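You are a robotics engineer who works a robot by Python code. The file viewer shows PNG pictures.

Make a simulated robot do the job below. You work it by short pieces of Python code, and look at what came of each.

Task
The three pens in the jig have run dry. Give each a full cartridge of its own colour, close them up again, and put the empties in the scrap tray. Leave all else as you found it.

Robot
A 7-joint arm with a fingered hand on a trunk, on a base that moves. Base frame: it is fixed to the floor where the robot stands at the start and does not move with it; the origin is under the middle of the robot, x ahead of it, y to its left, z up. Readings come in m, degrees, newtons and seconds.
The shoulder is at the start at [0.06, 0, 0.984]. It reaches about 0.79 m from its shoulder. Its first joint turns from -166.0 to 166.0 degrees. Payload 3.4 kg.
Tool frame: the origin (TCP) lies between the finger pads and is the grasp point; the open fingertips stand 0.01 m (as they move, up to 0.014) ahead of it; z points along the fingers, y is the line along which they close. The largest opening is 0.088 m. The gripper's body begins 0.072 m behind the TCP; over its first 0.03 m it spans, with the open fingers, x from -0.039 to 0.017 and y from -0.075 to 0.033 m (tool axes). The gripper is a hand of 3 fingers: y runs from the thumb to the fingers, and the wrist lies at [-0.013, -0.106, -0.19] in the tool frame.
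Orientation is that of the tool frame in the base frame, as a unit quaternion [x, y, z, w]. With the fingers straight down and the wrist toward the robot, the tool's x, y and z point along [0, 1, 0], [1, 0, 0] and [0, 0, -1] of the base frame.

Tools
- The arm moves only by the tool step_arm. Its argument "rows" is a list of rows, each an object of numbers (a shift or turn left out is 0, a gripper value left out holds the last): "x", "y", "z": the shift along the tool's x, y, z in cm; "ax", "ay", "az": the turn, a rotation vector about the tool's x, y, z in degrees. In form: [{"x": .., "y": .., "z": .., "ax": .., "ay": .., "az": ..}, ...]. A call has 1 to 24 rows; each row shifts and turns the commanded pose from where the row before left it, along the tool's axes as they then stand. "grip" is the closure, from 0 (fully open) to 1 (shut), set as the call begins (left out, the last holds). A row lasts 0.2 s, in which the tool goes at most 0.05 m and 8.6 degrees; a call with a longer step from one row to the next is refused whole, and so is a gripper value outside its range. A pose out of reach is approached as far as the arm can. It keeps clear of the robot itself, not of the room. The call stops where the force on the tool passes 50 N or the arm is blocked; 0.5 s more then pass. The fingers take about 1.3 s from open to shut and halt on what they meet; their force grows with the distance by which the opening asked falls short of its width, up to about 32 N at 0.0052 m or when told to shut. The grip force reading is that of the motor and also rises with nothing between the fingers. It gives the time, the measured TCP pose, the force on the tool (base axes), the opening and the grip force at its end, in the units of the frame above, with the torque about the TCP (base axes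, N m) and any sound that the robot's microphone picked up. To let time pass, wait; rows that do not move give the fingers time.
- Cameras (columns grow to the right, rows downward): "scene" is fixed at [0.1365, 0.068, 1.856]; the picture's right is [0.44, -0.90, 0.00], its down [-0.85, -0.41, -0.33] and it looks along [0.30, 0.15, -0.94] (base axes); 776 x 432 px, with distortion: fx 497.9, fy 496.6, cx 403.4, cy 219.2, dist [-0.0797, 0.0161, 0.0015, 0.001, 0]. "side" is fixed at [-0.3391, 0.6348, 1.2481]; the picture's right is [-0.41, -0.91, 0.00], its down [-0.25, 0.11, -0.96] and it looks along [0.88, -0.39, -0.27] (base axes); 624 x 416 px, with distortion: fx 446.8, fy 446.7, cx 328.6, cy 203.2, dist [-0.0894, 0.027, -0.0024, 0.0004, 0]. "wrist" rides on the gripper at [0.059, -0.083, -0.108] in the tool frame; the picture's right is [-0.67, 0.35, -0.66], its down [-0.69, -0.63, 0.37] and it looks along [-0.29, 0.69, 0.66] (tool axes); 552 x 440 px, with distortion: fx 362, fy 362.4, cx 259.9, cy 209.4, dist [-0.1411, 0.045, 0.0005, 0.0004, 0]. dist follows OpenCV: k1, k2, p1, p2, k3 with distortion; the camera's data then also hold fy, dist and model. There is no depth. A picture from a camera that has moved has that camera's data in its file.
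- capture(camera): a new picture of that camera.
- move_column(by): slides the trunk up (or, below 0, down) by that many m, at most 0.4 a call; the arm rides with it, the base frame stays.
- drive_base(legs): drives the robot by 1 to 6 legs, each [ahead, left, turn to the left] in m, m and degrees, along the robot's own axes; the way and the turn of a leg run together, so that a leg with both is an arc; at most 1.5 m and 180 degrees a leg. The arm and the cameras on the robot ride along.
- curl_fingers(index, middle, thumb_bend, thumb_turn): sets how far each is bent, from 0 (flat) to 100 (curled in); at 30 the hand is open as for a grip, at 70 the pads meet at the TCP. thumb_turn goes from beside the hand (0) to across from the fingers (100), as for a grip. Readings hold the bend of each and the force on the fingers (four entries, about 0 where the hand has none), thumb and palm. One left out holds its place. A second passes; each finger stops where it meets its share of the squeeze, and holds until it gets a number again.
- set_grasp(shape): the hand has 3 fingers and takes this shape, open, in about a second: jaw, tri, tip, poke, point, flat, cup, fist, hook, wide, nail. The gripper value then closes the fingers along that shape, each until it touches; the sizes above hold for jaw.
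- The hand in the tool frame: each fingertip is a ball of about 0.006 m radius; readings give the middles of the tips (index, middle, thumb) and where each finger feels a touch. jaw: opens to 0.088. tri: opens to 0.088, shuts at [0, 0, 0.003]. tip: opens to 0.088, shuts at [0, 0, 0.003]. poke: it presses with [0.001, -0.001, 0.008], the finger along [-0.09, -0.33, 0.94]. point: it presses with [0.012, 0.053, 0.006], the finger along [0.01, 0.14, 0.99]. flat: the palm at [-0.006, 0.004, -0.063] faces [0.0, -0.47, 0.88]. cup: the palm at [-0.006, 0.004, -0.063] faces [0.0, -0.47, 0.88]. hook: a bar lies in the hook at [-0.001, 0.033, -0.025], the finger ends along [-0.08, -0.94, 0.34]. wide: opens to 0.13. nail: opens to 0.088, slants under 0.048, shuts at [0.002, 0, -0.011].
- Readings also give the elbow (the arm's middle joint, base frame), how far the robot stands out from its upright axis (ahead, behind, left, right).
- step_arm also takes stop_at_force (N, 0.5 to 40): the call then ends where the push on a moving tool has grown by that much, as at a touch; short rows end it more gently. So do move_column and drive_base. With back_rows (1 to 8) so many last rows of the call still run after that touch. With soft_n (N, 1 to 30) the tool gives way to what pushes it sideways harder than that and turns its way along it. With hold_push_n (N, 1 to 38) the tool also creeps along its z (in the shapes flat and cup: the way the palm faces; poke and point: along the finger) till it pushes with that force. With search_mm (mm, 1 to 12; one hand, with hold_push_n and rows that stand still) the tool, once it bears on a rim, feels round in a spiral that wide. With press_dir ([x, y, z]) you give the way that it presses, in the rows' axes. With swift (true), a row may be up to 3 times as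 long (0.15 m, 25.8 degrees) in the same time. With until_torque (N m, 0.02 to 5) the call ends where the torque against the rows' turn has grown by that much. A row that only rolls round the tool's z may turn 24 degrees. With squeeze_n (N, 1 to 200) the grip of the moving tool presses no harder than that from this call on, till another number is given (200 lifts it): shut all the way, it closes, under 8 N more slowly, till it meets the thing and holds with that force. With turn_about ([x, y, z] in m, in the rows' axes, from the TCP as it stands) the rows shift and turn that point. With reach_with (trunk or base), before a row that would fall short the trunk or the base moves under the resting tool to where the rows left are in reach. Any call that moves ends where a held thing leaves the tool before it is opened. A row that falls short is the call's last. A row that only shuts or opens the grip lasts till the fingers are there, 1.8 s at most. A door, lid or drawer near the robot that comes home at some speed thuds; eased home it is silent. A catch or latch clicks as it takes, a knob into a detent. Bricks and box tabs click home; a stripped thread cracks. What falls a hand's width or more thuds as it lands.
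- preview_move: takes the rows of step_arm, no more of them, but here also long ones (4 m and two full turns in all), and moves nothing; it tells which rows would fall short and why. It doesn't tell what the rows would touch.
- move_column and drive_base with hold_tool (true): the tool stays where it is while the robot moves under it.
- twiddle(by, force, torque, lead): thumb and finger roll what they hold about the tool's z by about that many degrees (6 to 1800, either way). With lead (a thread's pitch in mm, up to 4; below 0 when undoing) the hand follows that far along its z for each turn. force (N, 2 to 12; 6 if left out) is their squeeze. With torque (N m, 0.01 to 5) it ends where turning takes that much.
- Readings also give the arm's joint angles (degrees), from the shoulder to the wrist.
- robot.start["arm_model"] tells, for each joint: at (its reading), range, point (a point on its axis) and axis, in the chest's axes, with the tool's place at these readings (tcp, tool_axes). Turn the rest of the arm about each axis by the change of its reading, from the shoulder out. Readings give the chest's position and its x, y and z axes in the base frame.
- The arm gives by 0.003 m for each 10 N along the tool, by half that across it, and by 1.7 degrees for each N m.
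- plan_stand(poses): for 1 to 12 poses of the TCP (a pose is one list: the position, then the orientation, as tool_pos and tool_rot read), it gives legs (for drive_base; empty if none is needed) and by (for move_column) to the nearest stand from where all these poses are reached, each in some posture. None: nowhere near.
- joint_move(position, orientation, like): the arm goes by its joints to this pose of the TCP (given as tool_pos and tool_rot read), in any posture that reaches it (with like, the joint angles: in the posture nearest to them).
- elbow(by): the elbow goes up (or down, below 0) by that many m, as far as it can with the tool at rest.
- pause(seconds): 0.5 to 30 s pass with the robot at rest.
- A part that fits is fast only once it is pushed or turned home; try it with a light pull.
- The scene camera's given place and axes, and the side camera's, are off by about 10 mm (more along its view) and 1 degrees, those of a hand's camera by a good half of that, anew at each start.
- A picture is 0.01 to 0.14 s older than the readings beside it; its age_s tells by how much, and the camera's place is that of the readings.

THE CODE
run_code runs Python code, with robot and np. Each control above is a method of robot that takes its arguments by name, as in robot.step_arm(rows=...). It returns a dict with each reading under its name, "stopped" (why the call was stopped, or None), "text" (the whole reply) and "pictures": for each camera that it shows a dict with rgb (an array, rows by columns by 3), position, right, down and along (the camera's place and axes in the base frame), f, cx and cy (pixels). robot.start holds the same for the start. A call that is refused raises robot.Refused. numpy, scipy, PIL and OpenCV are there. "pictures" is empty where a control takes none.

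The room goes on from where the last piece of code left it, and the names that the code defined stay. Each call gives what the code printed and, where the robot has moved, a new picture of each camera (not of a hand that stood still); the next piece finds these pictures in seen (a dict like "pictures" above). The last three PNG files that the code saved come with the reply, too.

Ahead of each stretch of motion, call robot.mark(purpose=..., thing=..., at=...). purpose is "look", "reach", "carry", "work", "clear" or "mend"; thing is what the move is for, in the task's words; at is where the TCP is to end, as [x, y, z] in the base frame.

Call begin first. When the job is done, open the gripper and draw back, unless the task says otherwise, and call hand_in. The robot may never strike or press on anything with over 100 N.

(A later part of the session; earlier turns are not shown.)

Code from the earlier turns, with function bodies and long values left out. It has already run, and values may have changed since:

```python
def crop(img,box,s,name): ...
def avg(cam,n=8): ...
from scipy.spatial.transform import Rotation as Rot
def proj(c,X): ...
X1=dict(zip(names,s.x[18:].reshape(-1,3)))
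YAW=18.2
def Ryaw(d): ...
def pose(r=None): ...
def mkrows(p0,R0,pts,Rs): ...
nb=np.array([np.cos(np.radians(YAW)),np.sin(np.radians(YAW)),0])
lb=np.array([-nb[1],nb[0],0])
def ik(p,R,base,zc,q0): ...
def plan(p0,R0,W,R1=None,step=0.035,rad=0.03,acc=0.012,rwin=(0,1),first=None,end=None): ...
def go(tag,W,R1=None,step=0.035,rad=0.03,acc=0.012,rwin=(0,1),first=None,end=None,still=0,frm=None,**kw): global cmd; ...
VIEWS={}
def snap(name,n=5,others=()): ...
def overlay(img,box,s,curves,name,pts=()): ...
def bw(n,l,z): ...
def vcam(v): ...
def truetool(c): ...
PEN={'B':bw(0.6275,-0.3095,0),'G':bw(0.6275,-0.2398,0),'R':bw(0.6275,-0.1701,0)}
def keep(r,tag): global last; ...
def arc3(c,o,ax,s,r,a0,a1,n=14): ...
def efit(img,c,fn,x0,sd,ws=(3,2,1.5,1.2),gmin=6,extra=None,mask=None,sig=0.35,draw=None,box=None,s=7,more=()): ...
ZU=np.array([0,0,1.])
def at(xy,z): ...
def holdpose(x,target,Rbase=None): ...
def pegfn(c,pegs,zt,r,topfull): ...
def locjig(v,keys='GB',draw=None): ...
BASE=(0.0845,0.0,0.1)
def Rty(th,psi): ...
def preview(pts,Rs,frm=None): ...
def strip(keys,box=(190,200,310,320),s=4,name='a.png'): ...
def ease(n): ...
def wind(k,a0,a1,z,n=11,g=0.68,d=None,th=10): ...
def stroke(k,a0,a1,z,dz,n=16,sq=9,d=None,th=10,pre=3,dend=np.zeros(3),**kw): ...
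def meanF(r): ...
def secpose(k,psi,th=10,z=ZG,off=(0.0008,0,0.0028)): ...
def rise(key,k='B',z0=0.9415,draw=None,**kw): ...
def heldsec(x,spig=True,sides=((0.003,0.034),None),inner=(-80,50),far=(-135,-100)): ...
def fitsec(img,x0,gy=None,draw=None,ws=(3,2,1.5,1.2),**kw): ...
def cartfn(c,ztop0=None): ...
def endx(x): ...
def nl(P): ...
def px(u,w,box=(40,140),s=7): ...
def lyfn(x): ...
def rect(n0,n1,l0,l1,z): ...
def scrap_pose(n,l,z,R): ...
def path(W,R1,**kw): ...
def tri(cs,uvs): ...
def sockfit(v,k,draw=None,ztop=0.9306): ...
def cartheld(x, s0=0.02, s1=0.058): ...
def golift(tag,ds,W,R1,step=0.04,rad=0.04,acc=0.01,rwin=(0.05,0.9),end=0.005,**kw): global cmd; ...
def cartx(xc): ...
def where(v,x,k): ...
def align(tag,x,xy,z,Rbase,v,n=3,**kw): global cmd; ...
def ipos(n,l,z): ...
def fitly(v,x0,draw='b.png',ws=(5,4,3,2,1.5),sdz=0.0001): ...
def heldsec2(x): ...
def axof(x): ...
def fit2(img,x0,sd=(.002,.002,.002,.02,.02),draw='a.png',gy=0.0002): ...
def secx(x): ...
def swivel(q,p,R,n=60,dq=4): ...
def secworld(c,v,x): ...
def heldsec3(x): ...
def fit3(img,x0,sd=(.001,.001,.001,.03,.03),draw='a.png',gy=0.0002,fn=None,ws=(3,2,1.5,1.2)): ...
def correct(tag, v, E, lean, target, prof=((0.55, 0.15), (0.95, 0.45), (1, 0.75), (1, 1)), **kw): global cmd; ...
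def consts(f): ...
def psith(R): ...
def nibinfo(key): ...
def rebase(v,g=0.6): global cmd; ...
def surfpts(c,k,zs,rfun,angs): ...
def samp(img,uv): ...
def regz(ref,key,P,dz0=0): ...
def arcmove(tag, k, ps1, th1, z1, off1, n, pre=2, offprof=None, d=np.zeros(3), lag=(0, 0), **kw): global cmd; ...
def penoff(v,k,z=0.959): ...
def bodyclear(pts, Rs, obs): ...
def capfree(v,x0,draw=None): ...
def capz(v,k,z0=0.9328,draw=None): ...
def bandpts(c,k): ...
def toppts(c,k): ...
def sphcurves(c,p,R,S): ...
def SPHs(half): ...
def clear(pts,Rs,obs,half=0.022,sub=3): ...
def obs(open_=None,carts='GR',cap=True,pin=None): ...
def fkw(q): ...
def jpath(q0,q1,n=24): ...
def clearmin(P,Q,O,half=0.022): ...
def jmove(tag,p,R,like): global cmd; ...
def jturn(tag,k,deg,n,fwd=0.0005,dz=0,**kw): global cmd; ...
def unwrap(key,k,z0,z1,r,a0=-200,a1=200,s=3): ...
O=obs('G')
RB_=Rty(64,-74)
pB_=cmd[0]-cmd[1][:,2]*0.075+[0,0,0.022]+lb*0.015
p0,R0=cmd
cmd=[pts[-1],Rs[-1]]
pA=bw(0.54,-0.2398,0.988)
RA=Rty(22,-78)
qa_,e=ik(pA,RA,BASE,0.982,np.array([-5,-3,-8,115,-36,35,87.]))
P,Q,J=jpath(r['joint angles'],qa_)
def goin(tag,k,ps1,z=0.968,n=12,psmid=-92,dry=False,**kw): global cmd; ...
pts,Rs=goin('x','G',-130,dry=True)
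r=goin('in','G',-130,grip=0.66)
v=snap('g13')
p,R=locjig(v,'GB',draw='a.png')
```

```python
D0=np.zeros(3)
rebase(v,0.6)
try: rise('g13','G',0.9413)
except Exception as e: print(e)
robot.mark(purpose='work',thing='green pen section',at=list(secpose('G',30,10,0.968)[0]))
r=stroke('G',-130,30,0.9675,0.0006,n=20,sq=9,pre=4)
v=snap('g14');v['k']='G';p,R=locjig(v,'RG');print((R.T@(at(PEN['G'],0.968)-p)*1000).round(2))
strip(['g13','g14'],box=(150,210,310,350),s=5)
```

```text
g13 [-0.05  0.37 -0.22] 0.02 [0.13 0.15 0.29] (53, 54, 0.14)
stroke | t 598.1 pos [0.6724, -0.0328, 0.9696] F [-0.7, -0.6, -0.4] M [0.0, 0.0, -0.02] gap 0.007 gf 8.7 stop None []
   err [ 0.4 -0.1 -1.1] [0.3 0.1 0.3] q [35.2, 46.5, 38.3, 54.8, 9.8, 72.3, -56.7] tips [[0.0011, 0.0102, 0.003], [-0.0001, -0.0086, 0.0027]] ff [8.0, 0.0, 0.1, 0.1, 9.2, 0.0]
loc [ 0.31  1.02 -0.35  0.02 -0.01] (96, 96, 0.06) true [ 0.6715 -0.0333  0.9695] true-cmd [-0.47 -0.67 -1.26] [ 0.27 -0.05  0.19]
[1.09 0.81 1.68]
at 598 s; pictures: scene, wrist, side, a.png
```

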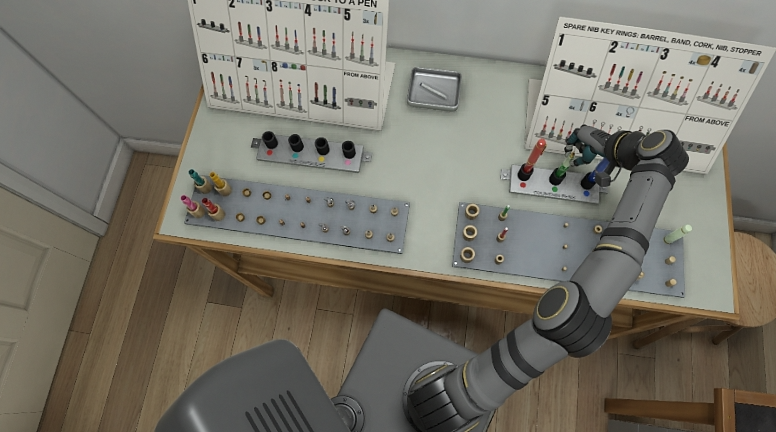

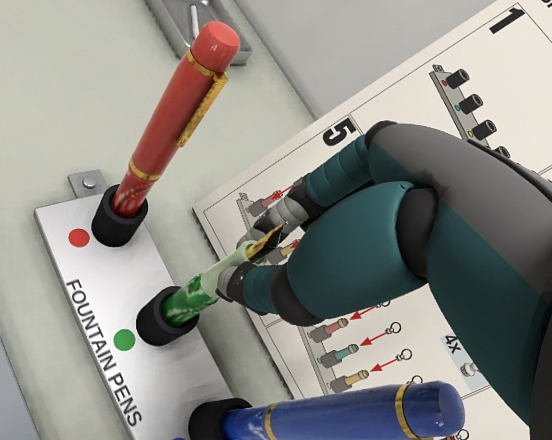

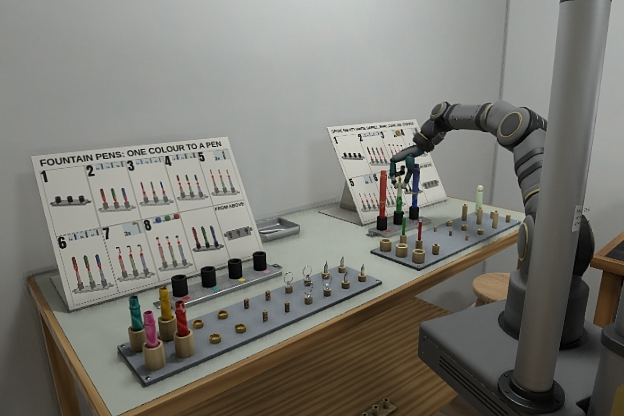

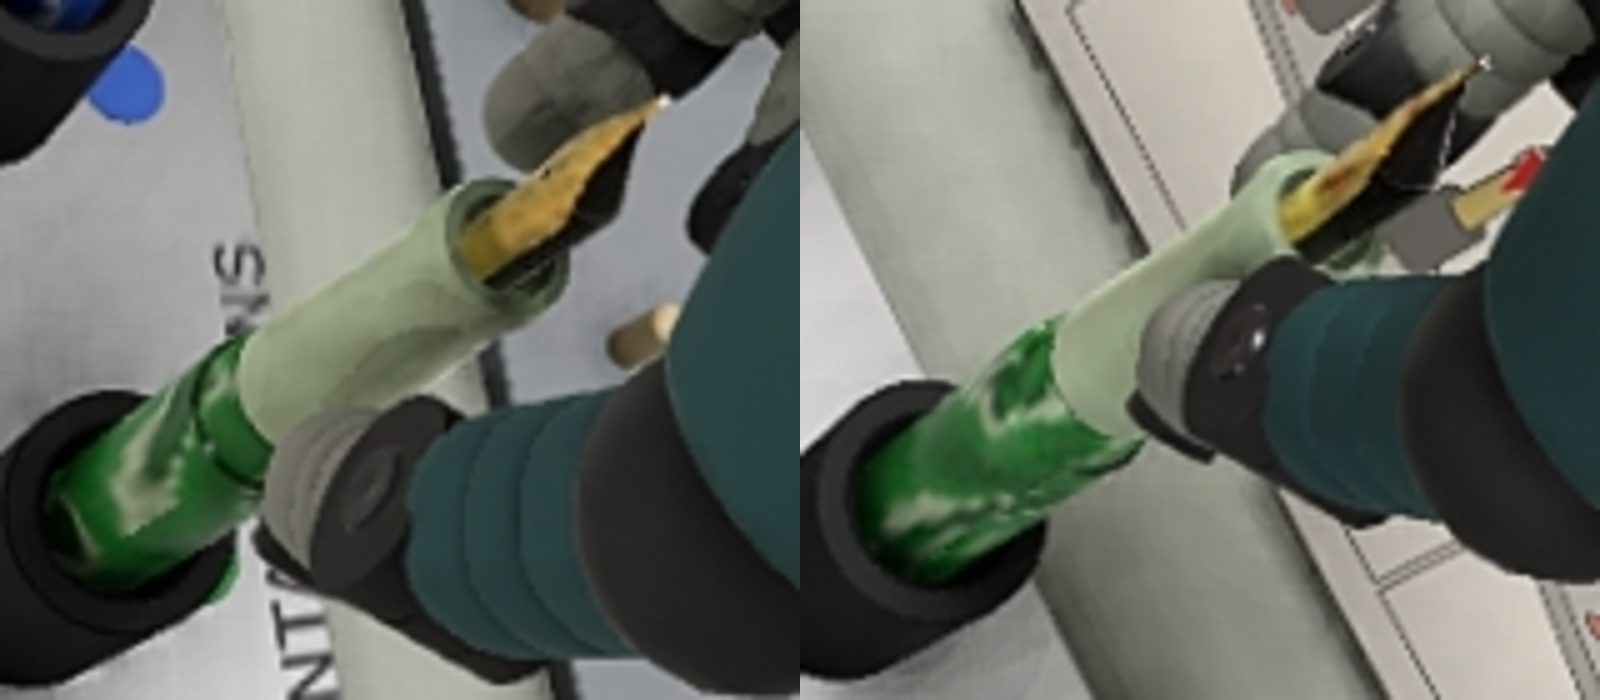

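```python
def uncycle(k,a0,a1,rs,key,lk,sq=9):
    # wind back from a1 to a0, look, and make one counter-clockwise stroke
    z=0.9672+rs
    robot.mark(purpose='work',thing={'G':'green','R':'red'}[k]+' pen section',at=list(secpose(k,a1,10,z)[0]))
    r=wind(k,a1,a0,z,n=13)
    if r['stopped'] or 'short' in r['text']: print(r['text'][:300]);return None
    v=snap(key);v['k']=k;locjig(v,lk);rebase(v,0.5)
    x=rise(key,k,0.9407+rs)
    r=stroke(k,a0,a1,z,0.0007,n=20,sq=sq,pre=4)
    if r['stopped'] or 'short' in r['text'] or np.linalg.norm(r['wrist_force'])>7: print(r['text'][:300]);return None
    return x
rs=0.0007;keys=[]
for i in range(4):
    key='h%d'%i;x=uncycle('G',-130,30,rs,key,'GB');keys.append(key)
    if x is None: break
    rs+=0.00052
strip([k for k in keys if k in VIEWS],box=(150,210,310,350),s=3)
```

```text
wind | t 603.3 pos [0.6697, -0.03, 0.9699] F [-0.4, 0.0, 0.0] M [0.05, 0.03, -0.02] gap 0.0264 gf 0.2 stop None []
   err [-0.1  1.3 -0.6] [ 0.1 -0.3  0.3] q [-12.9, 48.0, -9.0, 44.6, -30.3, 97.4, 119.9] tips [[0.0, 0.0202, 0.0043], [-0.0005, -0.0212, 0.003]] ff [0.1, 0.0, 0.0, 0.0, 0.1, 0.1]
loc [0.74 1.37 0.15 0.02 0.02] (86, 96, 0.11) true [ 0.6692 -0.032   0.9703] true-cmd [-0.6  -0.68 -0.23] [-0.11 -0.29  0.29]
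h0 [-0.11  0.46  0.27] 0.05 [0.12 0.16 0.28] (52, 54, 0.16)
stroke | t 608.4 pos [0.6737, -0.0316, 0.9685] F [1.5, 1.3, 0.2] M [0.01, -0.01, -0.03] gap 0.008 gf 4.4 stop None []
   err [ 1.7  1.1 -2.7] [-0.2 -0.1  0.1] q [35.2, 46.4, 38.5, 54.8, 9.3, 72.2, -56.5] tips [[0.0005, 0.0095, 0.0029], [0.0002, -0.0101, 0.0017]] ff [4.9, 0.0, 0.1, 0.0, 3.5, 0.1]
wind | t 612.7 pos [0.6701, -0.0301, 0.9695] F [1.2, 1.0, -0.4] M [0.0, 0.0, 0.01] gap 0.0265 gf 0.0 stop None []
   err [ 0.3  1.2 -1.5] [-0.1  0.4  0. ] q [-14.0, 49.4, -12.2, 42.6, -27.9, 98.2, 118.6] tips [[0.0004, 0.0198, 0.0036], [0.0004, -0.0218, 0.0033]] ff [0.0, 0.0, 0.0, 0.1, 0.0, 0.0]
loc [1.11 1.38 0.41 0.03 0.04] (86, 96, 0.11) true [ 0.6704 -0.0321  0.9698] true-cmd [ 0.55 -0.78 -1.25] [-0.16  0.4   0.04]
h1 [-0.04  0.45  0.55] 0.12 [0.13 0.15 0.27] (53, 54, 0.13)
stroke | t 617.9 pos [0.6711, -0.0313, 0.97] F [3.6, 0.5, 0.1] M [0.01, -0.04, 0.04] gap 0.0058 gf 7.5 stop None []
   err [-0.9  1.4 -1.7] [ 0.1 -0.5  0.3] q [34.5, 45.3, 36.2, 55.5, 11.8, 71.9, -57.9] tips [[-0.0004, 0.0089, 0.0039], [0.0006, -0.0113, 0.0027]] ff [6.9, 0.1, 0.0, 0.1, 3.9, 0.0]
wind | t 622.1 pos [0.6696, -0.0314, 0.9698] F [-0.2, -0.4, 0.4] M [-0.03, 0.01, 0.01] gap 0.0307 gf 0.0 stop None []
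   err [-0.2 -0.1 -1.8] [-0.  -0.3  0. ] q [-13.9, 47.9, -11.6, 44.9, -28.3, 97.0, 119.5] tips [[-0.0001, 0.0211, 0.0037], [-0.0001, -0.0209, 0.0019]] ff [0.1, 0.0, 0.1, 0.0, 0.0, 0.0]
loc [ 0.68  1.09 -0.81  0.02  0.03] (87, 96, 0.1) true [ 0.6686 -0.0328  0.9705] true-cmd [-1.21 -1.47 -1.05] [ 0.1  -0.3   0.04]
h2 [0.11 0.69 1.68] 0.05 [0.12 0.15 0.27] (53, 54, 0.16)
stroke | t 627.3 pos [0.6724, -0.0314, 0.9704] F [0.5, 1.1, 0.6] M [0.05, -0.01, -0.01] gap 0.0081 gf 9.4 stop None []
   err [ 0.4  1.3 -1.9] [-0.2 -0.1  0.2] q [34.3, 45.8, 36.5, 54.8, 11.0, 72.4, -57.2] tips [[0.0, 0.0104, 0.0035], [0.0008, -0.0095, 0.0019]] ff [8.4, 0.0, 0.0, 0.0, 7.7, 0.0]
wind | t 631.6 pos [0.6713, -0.0314, 0.9716] F [-0.5, 0.0, -0.1] M [0.03, -0.01, 0.0] gap 0.0278 gf 0.1 stop None []
   err [ 1.5 -0.1 -0.5] [ 0.1  0.1 -0.1] q [-14.5, 49.1, -13.5, 43.1, -26.8, 97.6, 118.4] tips [[0.0002, 0.0215, 0.0042], [-0.0002, -0.0206, 0.0017]] ff [0.0, 0.0, 0.0, 0.0, 0.0, 0.0]
loc [0.03 1.32 0.36 0.07 0.03] (85, 96, 0.09) true [ 0.6704 -0.0328  0.971 ] true-cmd [ 0.59 -1.43 -1.09] [0.13 0.11 0.03]
h3 [0.26 0.62 1.99] -0.0 [0.13 0.15 0.28] (52, 54, 0.18)
stroke | t 636.8 pos [0.6732, -0.0302, 0.9714] F [3.7, 0.6, 0.9] M [0.04, -0.03, -0.02] gap 0.0048 gf 9.6 stop None []
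   err [ 1.2  2.5 -1.4] [0.1 0.1 0.4] q [33.6, 45.9, 35.5, 54.0, 11.7, 73.1, -57.4] tips [[0.001, 0.0082, 0.0033], [0.0027, -0.0111, 0.0025]] ff [10.5, 0.0, 0.1, 0.1, 7.0, 0.1]
at 637 s; pictures: scene, wrist, side, a.png
```

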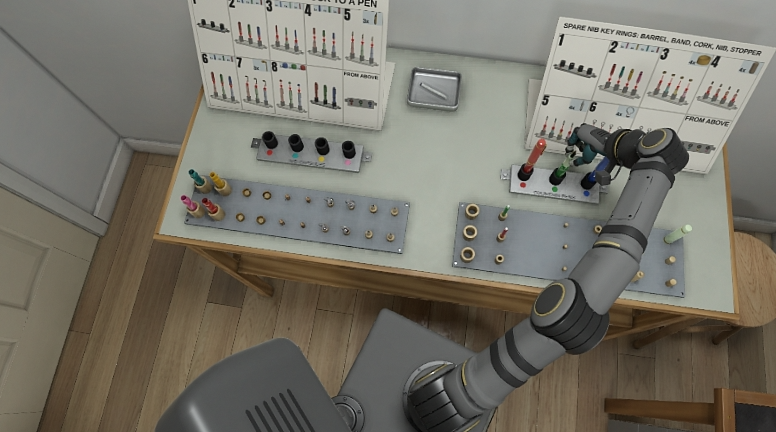

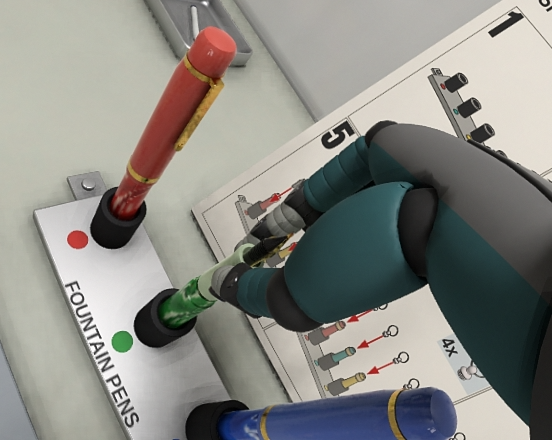

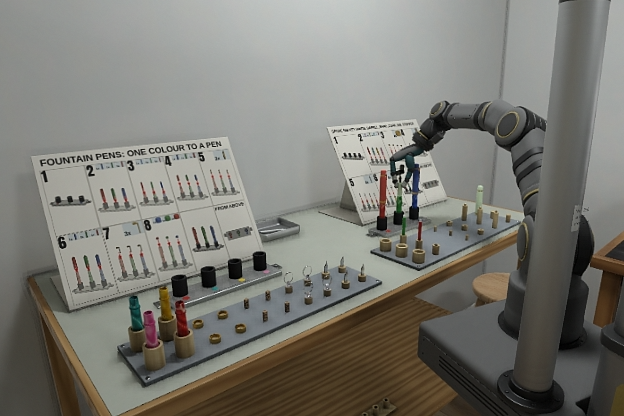

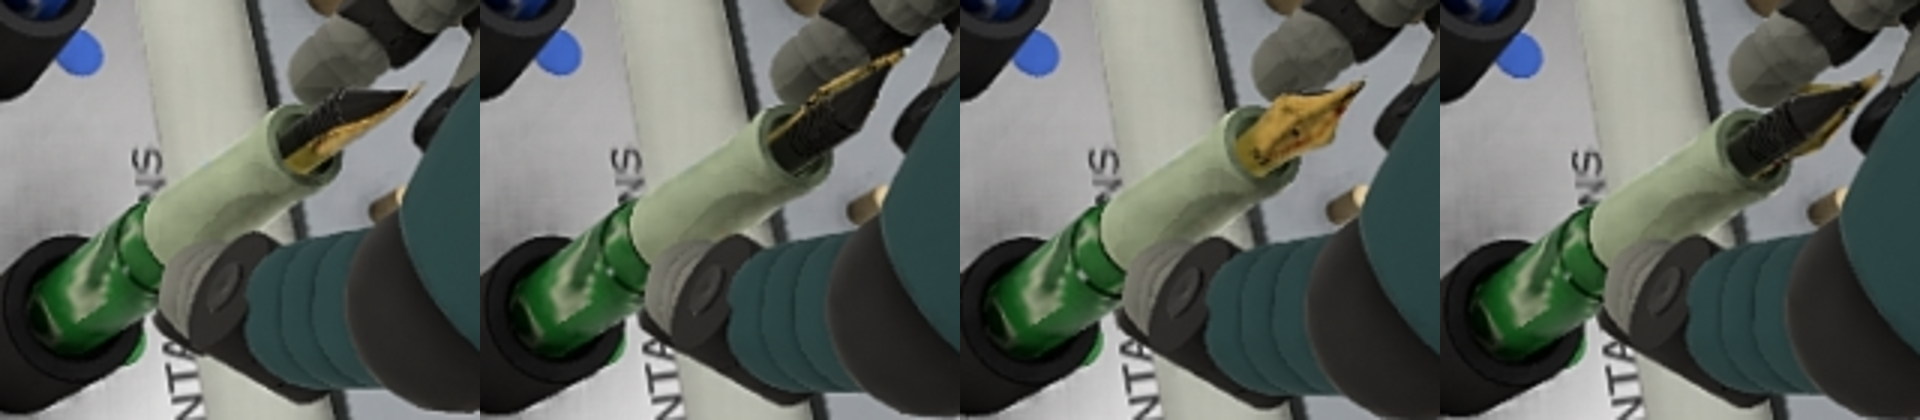

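```python
keys=[]
for i in range(4,8):
    key='h%d'%i;x=uncycle('G',-130,30,rs,key,'GB');keys.append(key)
    if x is None: break
    rs+=0.0005
strip([k for k in keys if k in VIEWS],box=(150,210,310,350),s=3)
```

```text
wind | t 642.0 pos [0.6712, -0.0286, 0.9706] F [-0.3, -0.2, 0.3] M [0.0, 0.02, -0.04] gap 0.0291 gf 0.1 stop None []
   err [ 1.4  2.7 -2. ] [-0.2 -0.   0. ] q [-15.1, 49.2, -14.4, 43.2, -26.5, 97.5, 118.4] tips [[-0.0003, 0.0211, 0.0027], [0.0003, -0.0206, 0.0028]] ff [0.0, 0.0, 0.1, 0.1, 0.0, 0.1]
loc [0.03 0.88 0.01 0.04 0.02] (86, 96, 0.07) true [ 0.67   -0.0317  0.9706] true-cmd [ 0.14 -0.41 -1.96] [-0.25  0.02  0.17]
h4 [-0.18  0.2   1.51] 0.05 [0.14 0.18 0.33] (52, 54, 0.15)
stroke | t 647.5 pos [0.6728, -0.0318, 0.9726] F [3.6, 0.8, -0.5] M [0.03, -0.04, -0.01] gap 0.0056 gf 8.5 stop None []
   err [ 0.8  0.9 -0.7] [-0.  -0.1  0.4] q [32.9, 45.4, 33.6, 53.8, 13.5, 73.5, -58.2] tips [[-0.0007, 0.009, 0.0038], [-0.0002, -0.0098, 0.0019]] ff [10.5, 0.0, 0.1, 0.1, 7.2, 0.0]
wind | t 651.9 pos [0.6693, -0.0308, 0.9712] F [0.3, 0.0, 0.0] M [0.0, 0.05, -0.01] gap 0.0274 gf 0.0 stop None []
   err [-0.5  0.5 -1.9] [ 0.  -0.   0.4] q [-15.6, 48.5, -15.6, 44.1, -25.6, 97.0, 117.9] tips [[-0.0003, 0.0195, 0.0043], [0.0003, -0.02, 0.0028]] ff [0.1, 0.0, 0.0, 0.0, 0.0, 0.1]
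loc [-1.05  2.81 -0.7   0.06  0.03] (85, 96, 0.08) true [ 0.6689 -0.0325  0.9714] true-cmd [-0.9  -1.15 -1.71] [-0.03  0.    0.31]
h5 [0.17 0.61 2.9 ] 0.06 [0.12 0.15 0.27] (54, 54, 0.17)
stroke | t 657.1 pos [0.6728, -0.0313, 0.9736] F [0.6, 3.4, 0.0] M [0.03, 0.0, -0.01] gap 0.0051 gf 9.4 stop None []
   err [ 0.8  1.4 -0.2] [-0.1 -0.4  0.2] q [32.7, 44.7, 32.7, 54.9, 14.3, 72.7, -58.5] tips [[0.0001, 0.0092, 0.0043], [-0.0012, -0.0103, 0.0023]] ff [10.1, 0.0, 0.0, 0.1, 7.2, 0.0]
wind | t 661.4 pos [0.669, -0.0304, 0.973] F [0.3, 0.6, 0.4] M [-0.01, 0.02, 0.04] gap 0.0291 gf 0.1 stop None []
   err [-0.8  0.9 -0.6] [ 0.  -0.1  0. ] q [-16.0, 48.9, -16.7, 43.6, -24.7, 97.2, 117.9] tips [[-0.0006, 0.0192, 0.003], [-0.0001, -0.0192, 0.0009]] ff [0.1, 0.0, 0.0, 0.0, 0.0, 0.0]
loc [ 0.19  1.75 -0.88 -0.01  0.01] (85, 96, 0.09) true [ 0.669  -0.0319  0.9726] true-cmd [-0.83 -0.56 -1.04] [-0.07 -0.05  0.04]
h6 [0.12 0.46 3.09] 0.06 [0.12 0.15 0.27] (54, 54, 0.18)
stroke | t 666.6 pos [0.6738, -0.0323, 0.9733] F [1.6, 3.6, 0.3] M [0.01, 0.0, -0.02] gap 0.0071 gf 8.7 stop None []
   err [ 1.8  0.4 -1. ] [-0.  -0.4  0.4] q [32.0, 44.8, 31.6, 54.2, 15.2, 73.1, -59.0] tips [[0.0011, 0.008, 0.0045], [0.0001, -0.0109, 0.0019]] ff [10.1, 0.0, 0.0, 0.0, 6.3, 0.1]
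wind | t 671.2 pos [0.6715, -0.0314, 0.9721] F [-0.1, -1.7, 0.3] M [0.01, -0.01, 0.0] gap 0.0305 gf 0.1 stop None []
   err [ 1.7 -0.1 -2. ] [ 0.2 -0.1  0.1] q [-16.2, 49.2, -17.4, 43.2, -24.2, 97.2, 117.4] tips [[-0.0007, 0.021, 0.0026], [0.0006, -0.0197, 0.0015]] ff [0.0, 0.0, 0.0, 0.1, 0.0, 0.1]
loc [-0.01  0.81  0.03  0.04  0.02] (89, 96, 0.12) true [ 0.6701 -0.0324  0.9728] true-cmd [ 0.25 -1.08 -1.34] [-0.03 -0.18  0.14]
h7 [0.02 0.56 3.55] 0.05 [0.13 0.16 0.28] (54, 54, 0.18)
stroke | t 676.4 pos [0.674, -0.0317, 0.9738] F [0.7, 1.0, 0.1] M [0.0, -0.02, 0.0] gap 0.0089 gf 3.7 stop None []
   err [ 2.  1. -1.] [0.4 0.  0.1] q [31.7, 45.0, 31.0, 53.8, 15.6, 73.6, -58.8] tips [[0.0007, 0.0105, 0.003], [-0.0001, -0.011, 0.0015]] ff [4.2, 0.0, 0.0, 0.0, 2.6, 0.0]
at 676 s; pictures: scene, wrist, side, a.png
```

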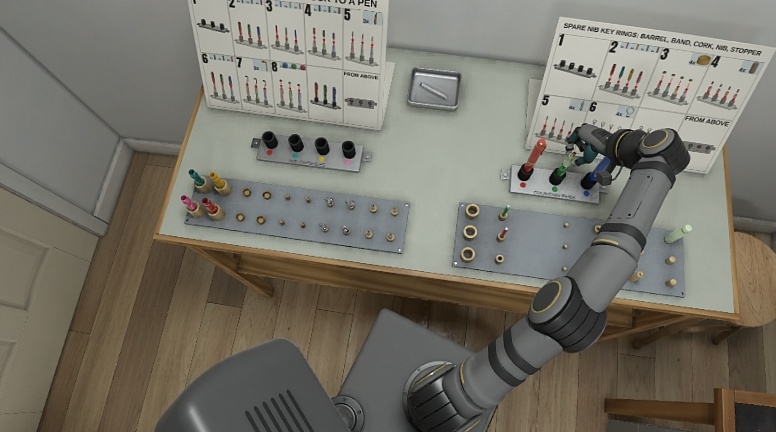

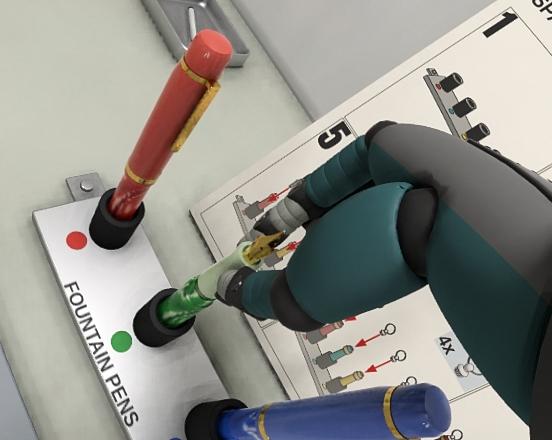

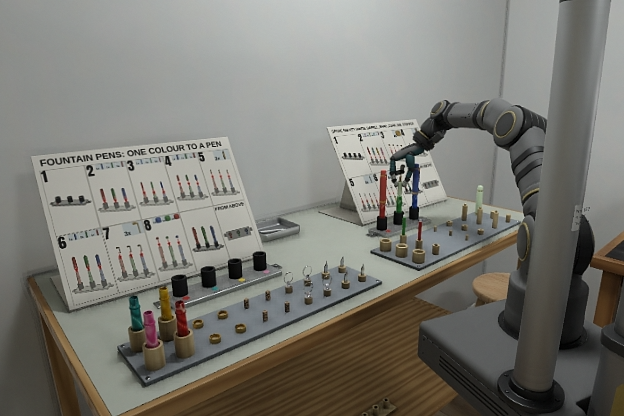

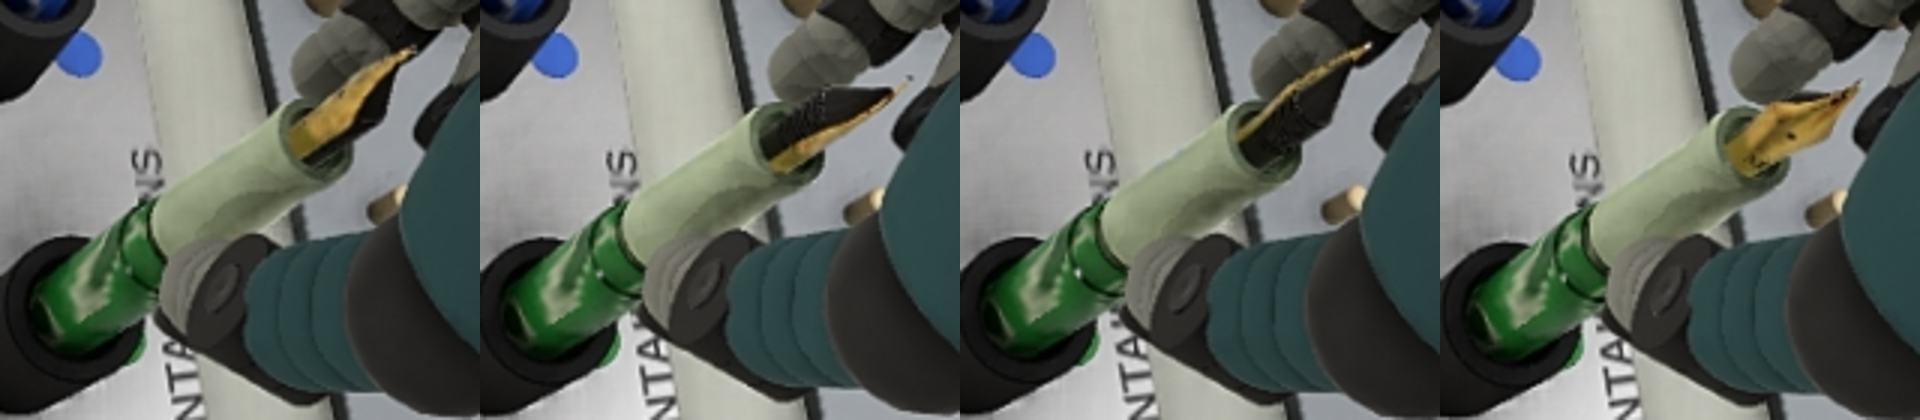

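```python
z=0.9668+rs;print(z)
robot.mark(purpose='work',thing='green pen section',at=list(secpose('G',0,10,z)[0]))
r=wind('G',30,-130,z,n=13,g=0.72)
v=snap('h8');v['k']='G';p,R=locjig(v,'GB');rebase(v,0.6);x=rise('h8','G',0.9407+rs);print((R.T@(at(PEN['G'],z)-p)*1000).round(2))
r=stroke('G',-130,0,z,0.0007,n=17,sq=4,pre=7)
v=snap('h9');v['k']='G';p,R=locjig(v,'RG');print((R.T@(at(PEN['G'],z)-p)*1000).round(2),r['touch'])
strip(['h8','h9'],box=(150,210,310,350),s=5)
```

```text
0.97158
wind | t 680.7 pos [0.6709, -0.0296, 0.9729] F [-0.6, -0.7, 0.5] M [0.0, 0.03, 0.01] gap 0.0228 gf 0.0 stop None []
   err [ 1.1  1.7 -1.3] [ 0.1 -0.1 -0.1] q [-16.4, 49.4, -18.0, 43.0, -23.7, 97.3, 117.5] tips [[0.0006, 0.0182, 0.0042], [-0.0003, -0.0187, 0.0016]] ff [0.1, 0.0, 0.0, 0.1, 0.1, 0.0]
loc [ 0.51  1.07 -0.82  0.07  0.02] (88, 96, 0.08) true [ 0.6698 -0.0319  0.9728] true-cmd [ 0.02 -0.53 -1.42] [-0.01 -0.1  -0.09]
h8 [0.24 0.64 4.28] 0.02 [0.12 0.15 0.27] (54, 54, 0.13)
[ 0.83 -0.48  1.37]
stroke | t 686.1 pos [0.6731, -0.0323, 0.9741] F [1.3, 1.2, 1.9] M [0.02, -0.02, 0.03] gap 0.0024 gf 2.6 stop None []
   err [ 1.7  0.7 -0.8] [-0.  -0.1  0.3] q [32.1, 27.9, 25.2, 78.5, 18.7, 48.6, -36.8] tips [[0.0012, 0.0081, 0.0043], [-0.0005, -0.0123, 0.0025]] ff [5.3, 0.1, 0.1, 0.0, 4.2, 0.0]
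loc [ 0.86  0.46  0.45  0.   -0.  ] (96, 96, 0.09) true [ 0.671  -0.0338  0.9746] true-cmd [-0.45 -0.78 -0.31] [-0.09 -0.29  0.49]
[1.33 0.67 3.28] [[0.0026, 0.0038, 0.0055], None, [0.0011, -0.0077, 0.0033]]
at 686 s; pictures: scene, wrist, side, a.png
```

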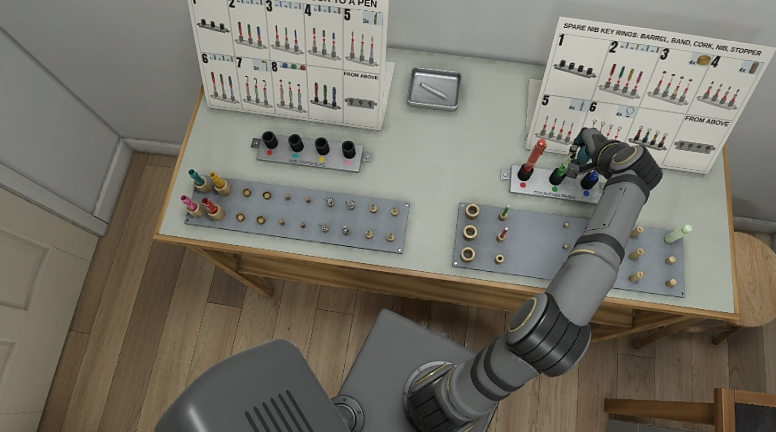

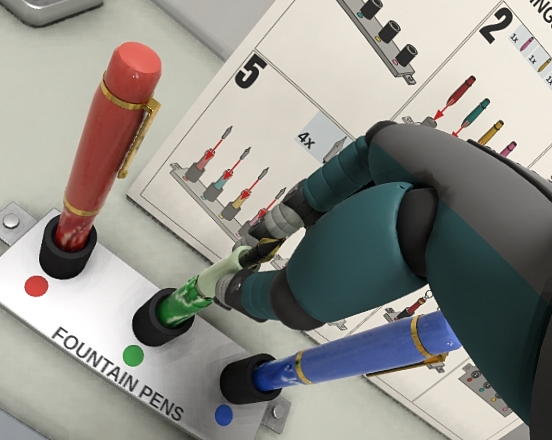

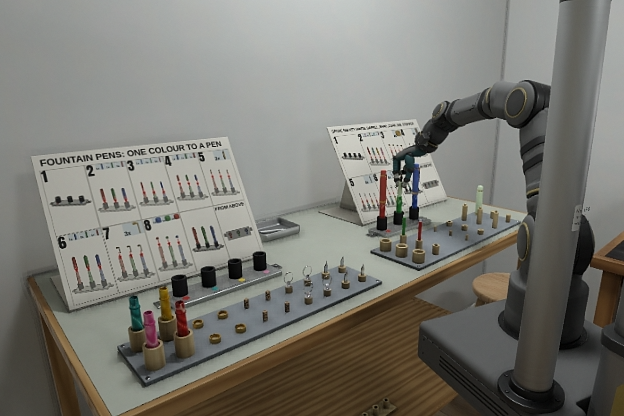

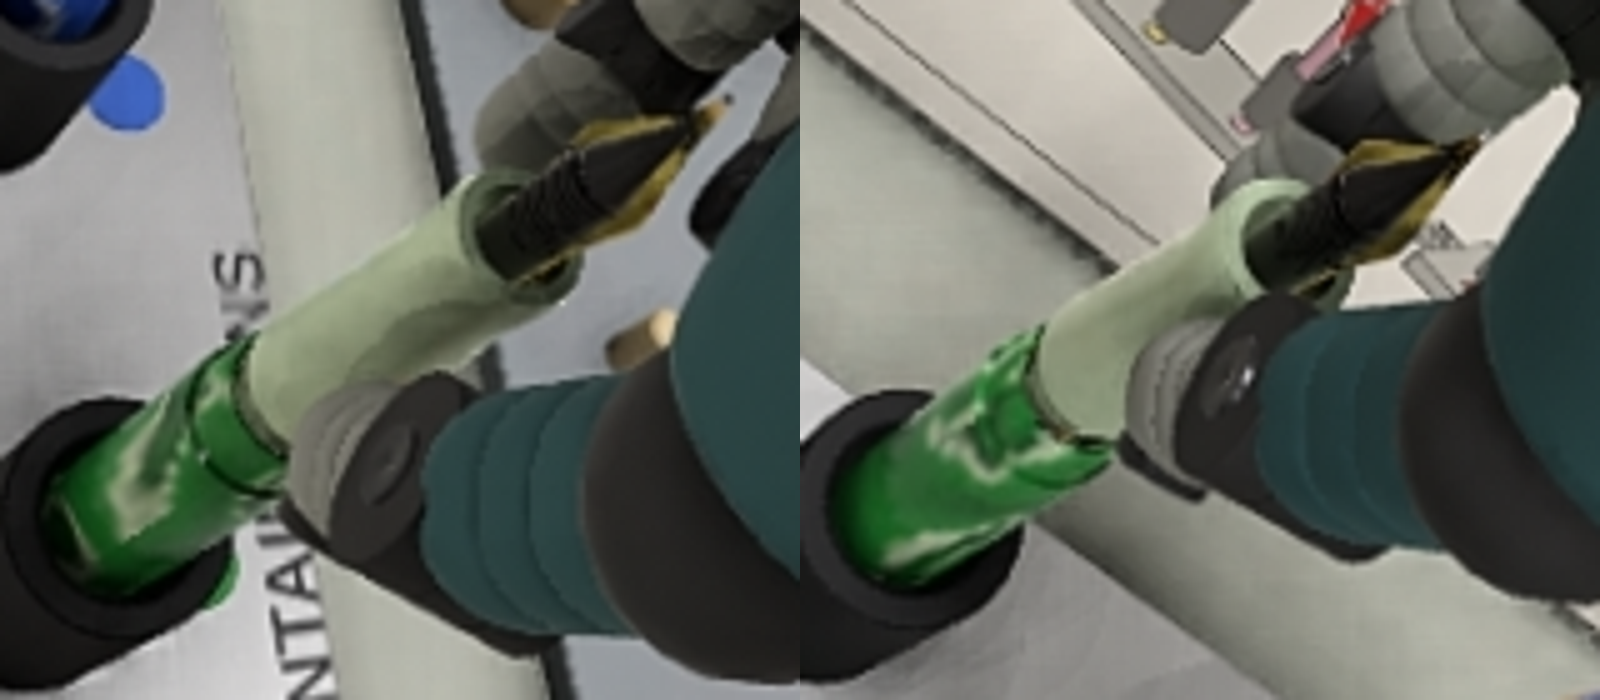

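```python
p,R=truetool(v['true']);o=R.T@(at(PEN['G'],0.946)-p);a=R.T@ZU
print(o*1000,a)
xs=fitsec(v['img'],[o[0],o[1],o[2],a[0]/-a[2],-0.05,0,0.0058],gy=-0.002,draw='a.png',spig=False,sides=((0.003,0.034),None),inner=(-80,20))
e=where(v,xs,'G')
```

```text
[-3.0369  0.5601 28.4883] [ 0.1706  0.0043 -0.9853]
foot [-2.8   0.72 29.24] +- [0.2  0.3  0.51] tilt deg [ 9.73 -5.21] +- [0.16 0.23] at grip [ 1.7  -1.67] [0.08 5.8 ] (60, 60, 0.2)
end off axis mm [0.04 0.39 4.3 ] lean deg [-5.08 -1.82]
at 686 s; pictures: a.png
```

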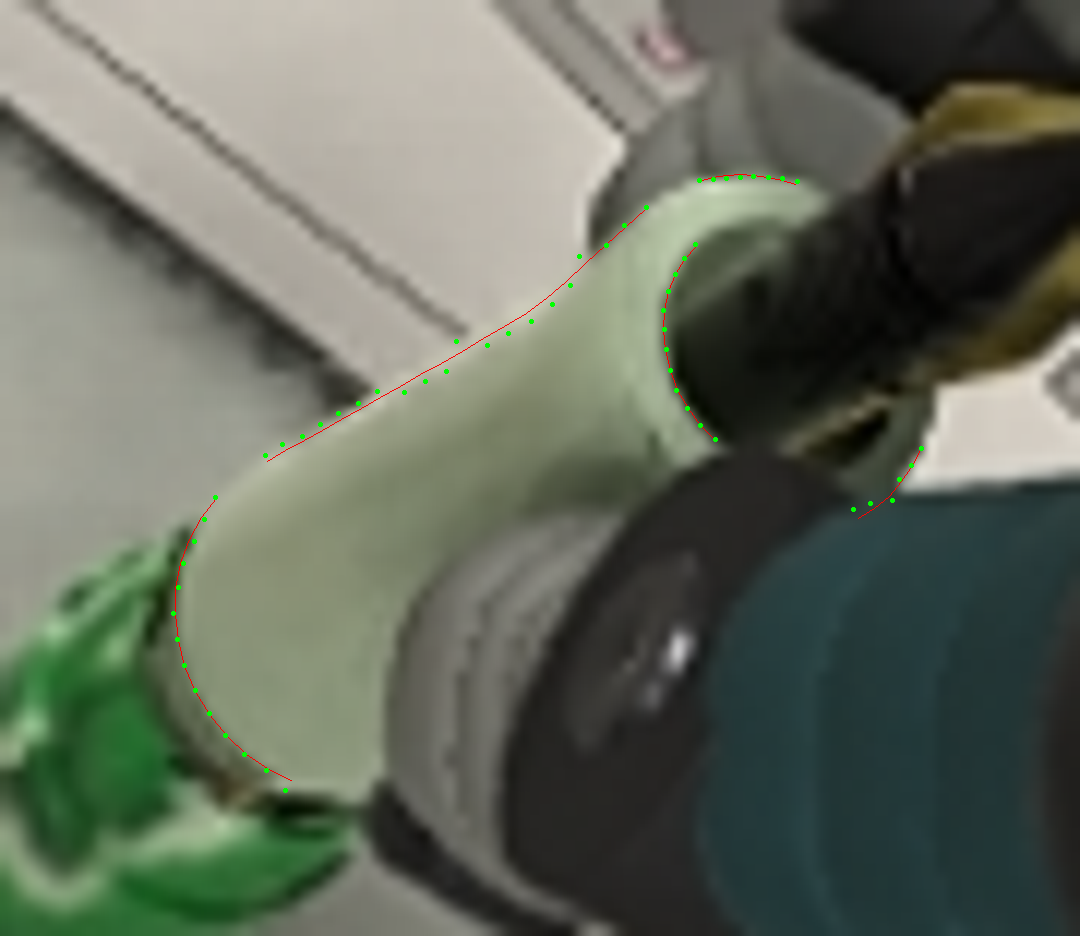

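```python
SP=0.0058
xe=endx(xs);p,R=truetool(v['true']);E=p+R@xe[:3];print((E-at(PEN['G'],0.941))*1000)
T=at(PEN['G'],0.9675)
robot.mark(purpose='carry',thing='green pen section',at=list(at(X1['pin0'],0.893)))
r=correct('lift',v,E,(-4.8,-1.7),T,prof=((0.5,0.02),(0.9,0.08),(1,0.2),(1,0.36),(1,0.54),(1,0.72),(1,0.88),(1,1)),stop_at_force=3.5)
v=snap('h10');v['k']='G';locjig(v,'RG')
xs=fitsec(v['img'],xs,gy=-0.0018,draw='a.png',spig=True,sides=((0.003,0.034),None),inner=(-80,20));e=where(v,endx(xs),'G')
```

```text
[ 0.552   0.5782 -1.4722]
lift | t 688.2 pos [0.6751, -0.0316, 1.0019] F [0.2, -0.2, -0.2] M [0.04, -0.03, 0.01] gap 0.0029 gf 2.7 stop None []
   [3.7, 0.0, 0.0, 0.0, 3.8, 0.0] [[0.0018, 0.0036, 0.0033], None, [0.0016, -0.0085, 0.0026]]
loc [-0.65  1.73 -0.2  -0.03 -0.02] (96, 96, 0.07) true [ 0.6734 -0.0331  1.0022] true-cmd [ 0.02  0.2  -0.31] [ 0.31  0.59 -0.3 ]
foot [-2.23 -1.54 29.29] +- [0.19 0.27 0.47] tilt deg [ 9.52 -0.72] +- [0.15 0.24] at grip [ 2.17 -1.87] [0.  2.8] (70, 70, 0.19)
end off axis mm [-3.08  0.1  26.5 ] lean deg [4.59 0.77]
at 688 s; pictures: scene, wrist, side, a.png
```

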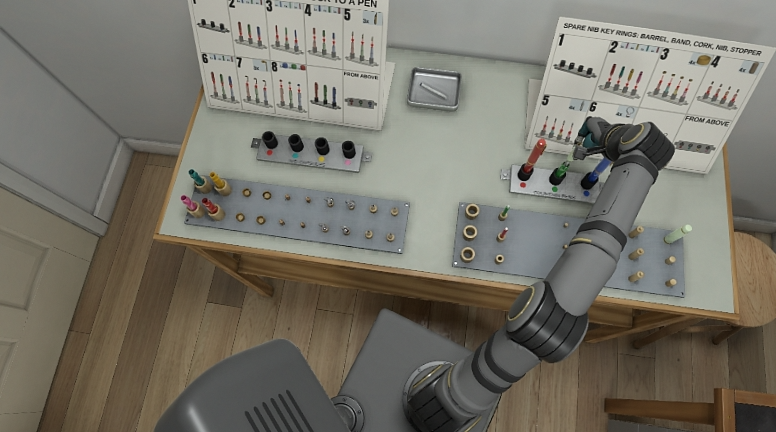

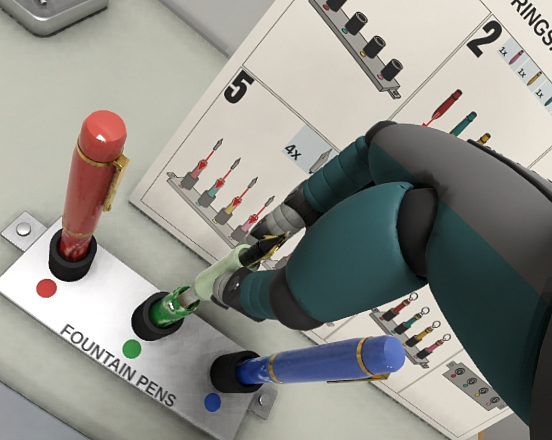

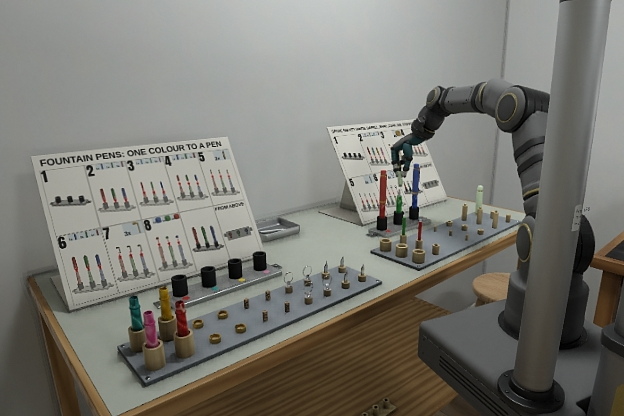

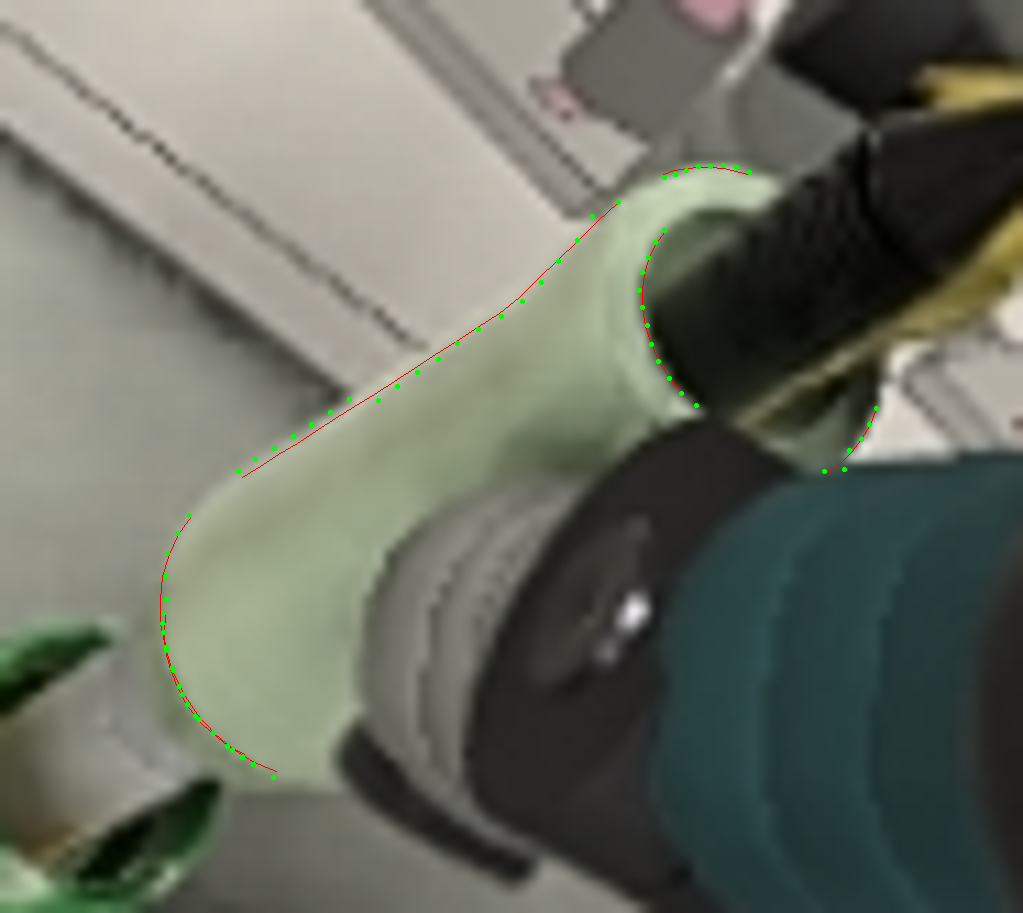

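```python
c=v['true'];b=at(PEN['G'],0)
cur=[(proj(c,arc3(c,b,ZU,0.941,0.0068,0,360,40)),'cyan'),(proj(c,arc3(c,b,ZU,0.953,0.0035,0,360,30)),'red'),(proj(c,arc3(c,b,ZU,0.9595,0.002,0,360,30)),'red')]
overlay(v['img'],(150,250,240,340),10,cur,'a.png')
sd=avg('side',6)[0];crop(sd,(370,150,430,230),12,'b.png')
```

```text
at 688 s; pictures: a.png, b.png
```

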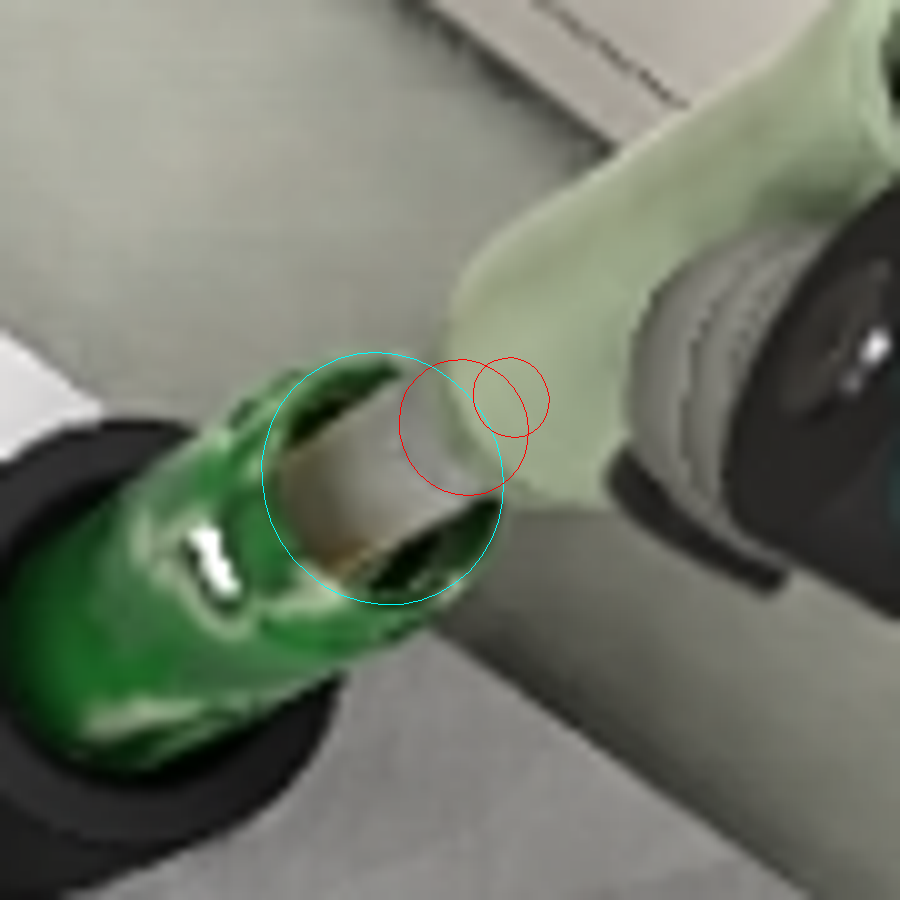

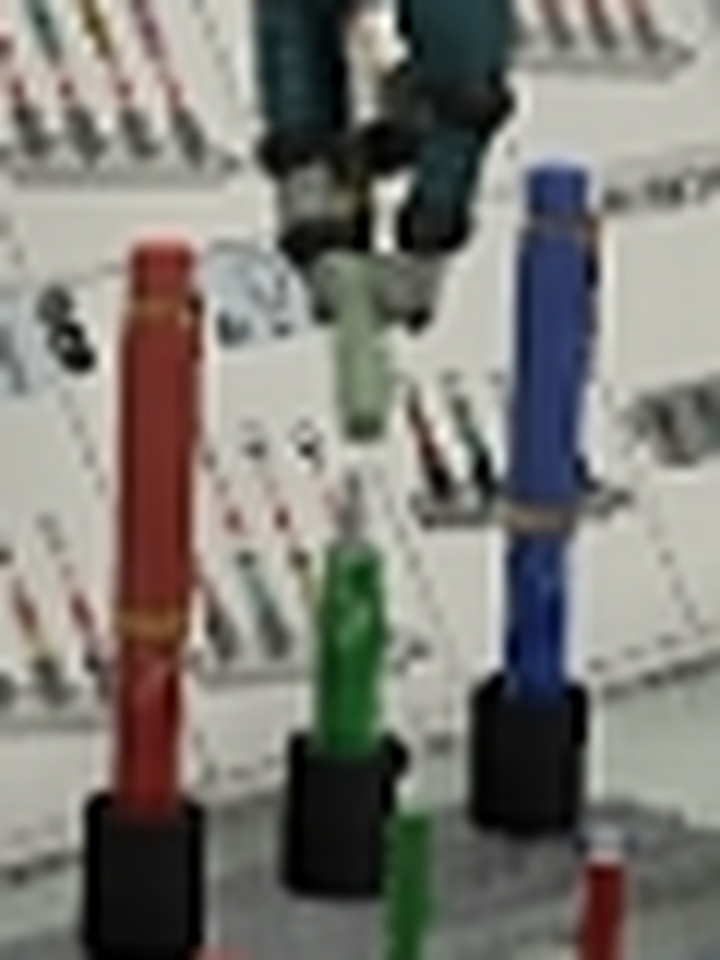

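```python
rebase(v,1.0)
xe=endx(xs)
pa,R1=holdpose(xe,at(X1['pin0'],0.8785),Ryaw(YAW))
p0=cmd[0]
W=[p0-nb*0.045+[0,0,0.003],at(pa,0.955)+nb*0.008,pa]
pts,Rs=plan(p0,cmd[1],W,R1,step=0.025,rad=0.04,acc=0.005,rwin=(0,0.8),end=0.004);print(len(pts),clear([p0]+list(pts),[cmd[1]]+list(Rs),obs(None) ,half=0.012))
r=go('toPin',W,R1,step=0.025,rad=0.04,acc=0.005,rwin=(0,0.8),end=0.004,squeeze_n=3);print(r['finger forces'],r.get('touch'))
v=snap('h11')
xs=fitsec(v['img'],xs,gy=-0.0018,draw='a.png',spig=False,sides=((0.003,0.034),None),inner=(-80,20))
c=vcam(v)
xp,err,q=efit(v['img'],c,pegfn(c,[X1['pin0'],X1['pin1'],X1['pin2']][:2],0.859,0.0034,[False,True]),np.zeros(5),[.002,.002,.001,.0003,.0003],draw='b.png');print((xp*1000).round(2),(err*1000).round(2),q)
v['true']=dict(c,t=c['t']-xp[:3]);p,R=truetool(v['true']);print('true-cmd',((p-cmd[0])*1000).round(2),'end off pin',((p+R@endx(xs)[:3]-X1['pin0'])*1000).round(2))
```

```text
11 {'penB': (34, 4.7, 4), 'penG': (-13, 2.0, 0), 'penR': (47, 2.0, 0), 'cartG': (122, 7.7, 0), 'cartR': (126, 11.0, 11), 'cap': (163, 11.0, 8), 'tall0': (113, 11.0, 7), 'tall1': (116, 11.0, 8), 'tall2': (124, 11.0, 8)}
toPin | t 690.8 pos [0.584, -0.0907, 0.9116] F [0.6, -0.4, -0.3] M [-0.03, -0.02, -0.03] gap 0.0039 gf 3.3 stop None []
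   rows 11 err mm [ 1.6 -0.  -1.9] rot err [-0.18 -0.14  0.08] q [47.0, 17.7, 25.1, 104.0, 34.4, 42.3, -61.6]
[3.9, 0.0, 0.1, 0.1, 3.8, 0.1] [[0.001, 0.0038, 0.0044], None, [0.0017, -0.0076, 0.0026]]
foot [-1.98 -2.22 29.22] +- [0.19 0.28 0.47] tilt deg [9.16 1.56] +- [0.17 0.27] at grip [ 2.25 -1.51] [-0.05  2.8 ] (59, 60, 0.26)
[-0.26  0.62 -0.57  0.03  0.35] [0.09 0.04 0.33 0.03 0.19] (76, 76, 0.18)
true-cmd [ 1.09 -1.29 -1.19] end off pin [ 0.21 -1.32  5.93]
at 691 s; pictures: scene, wrist, side, a.png, b.png
```

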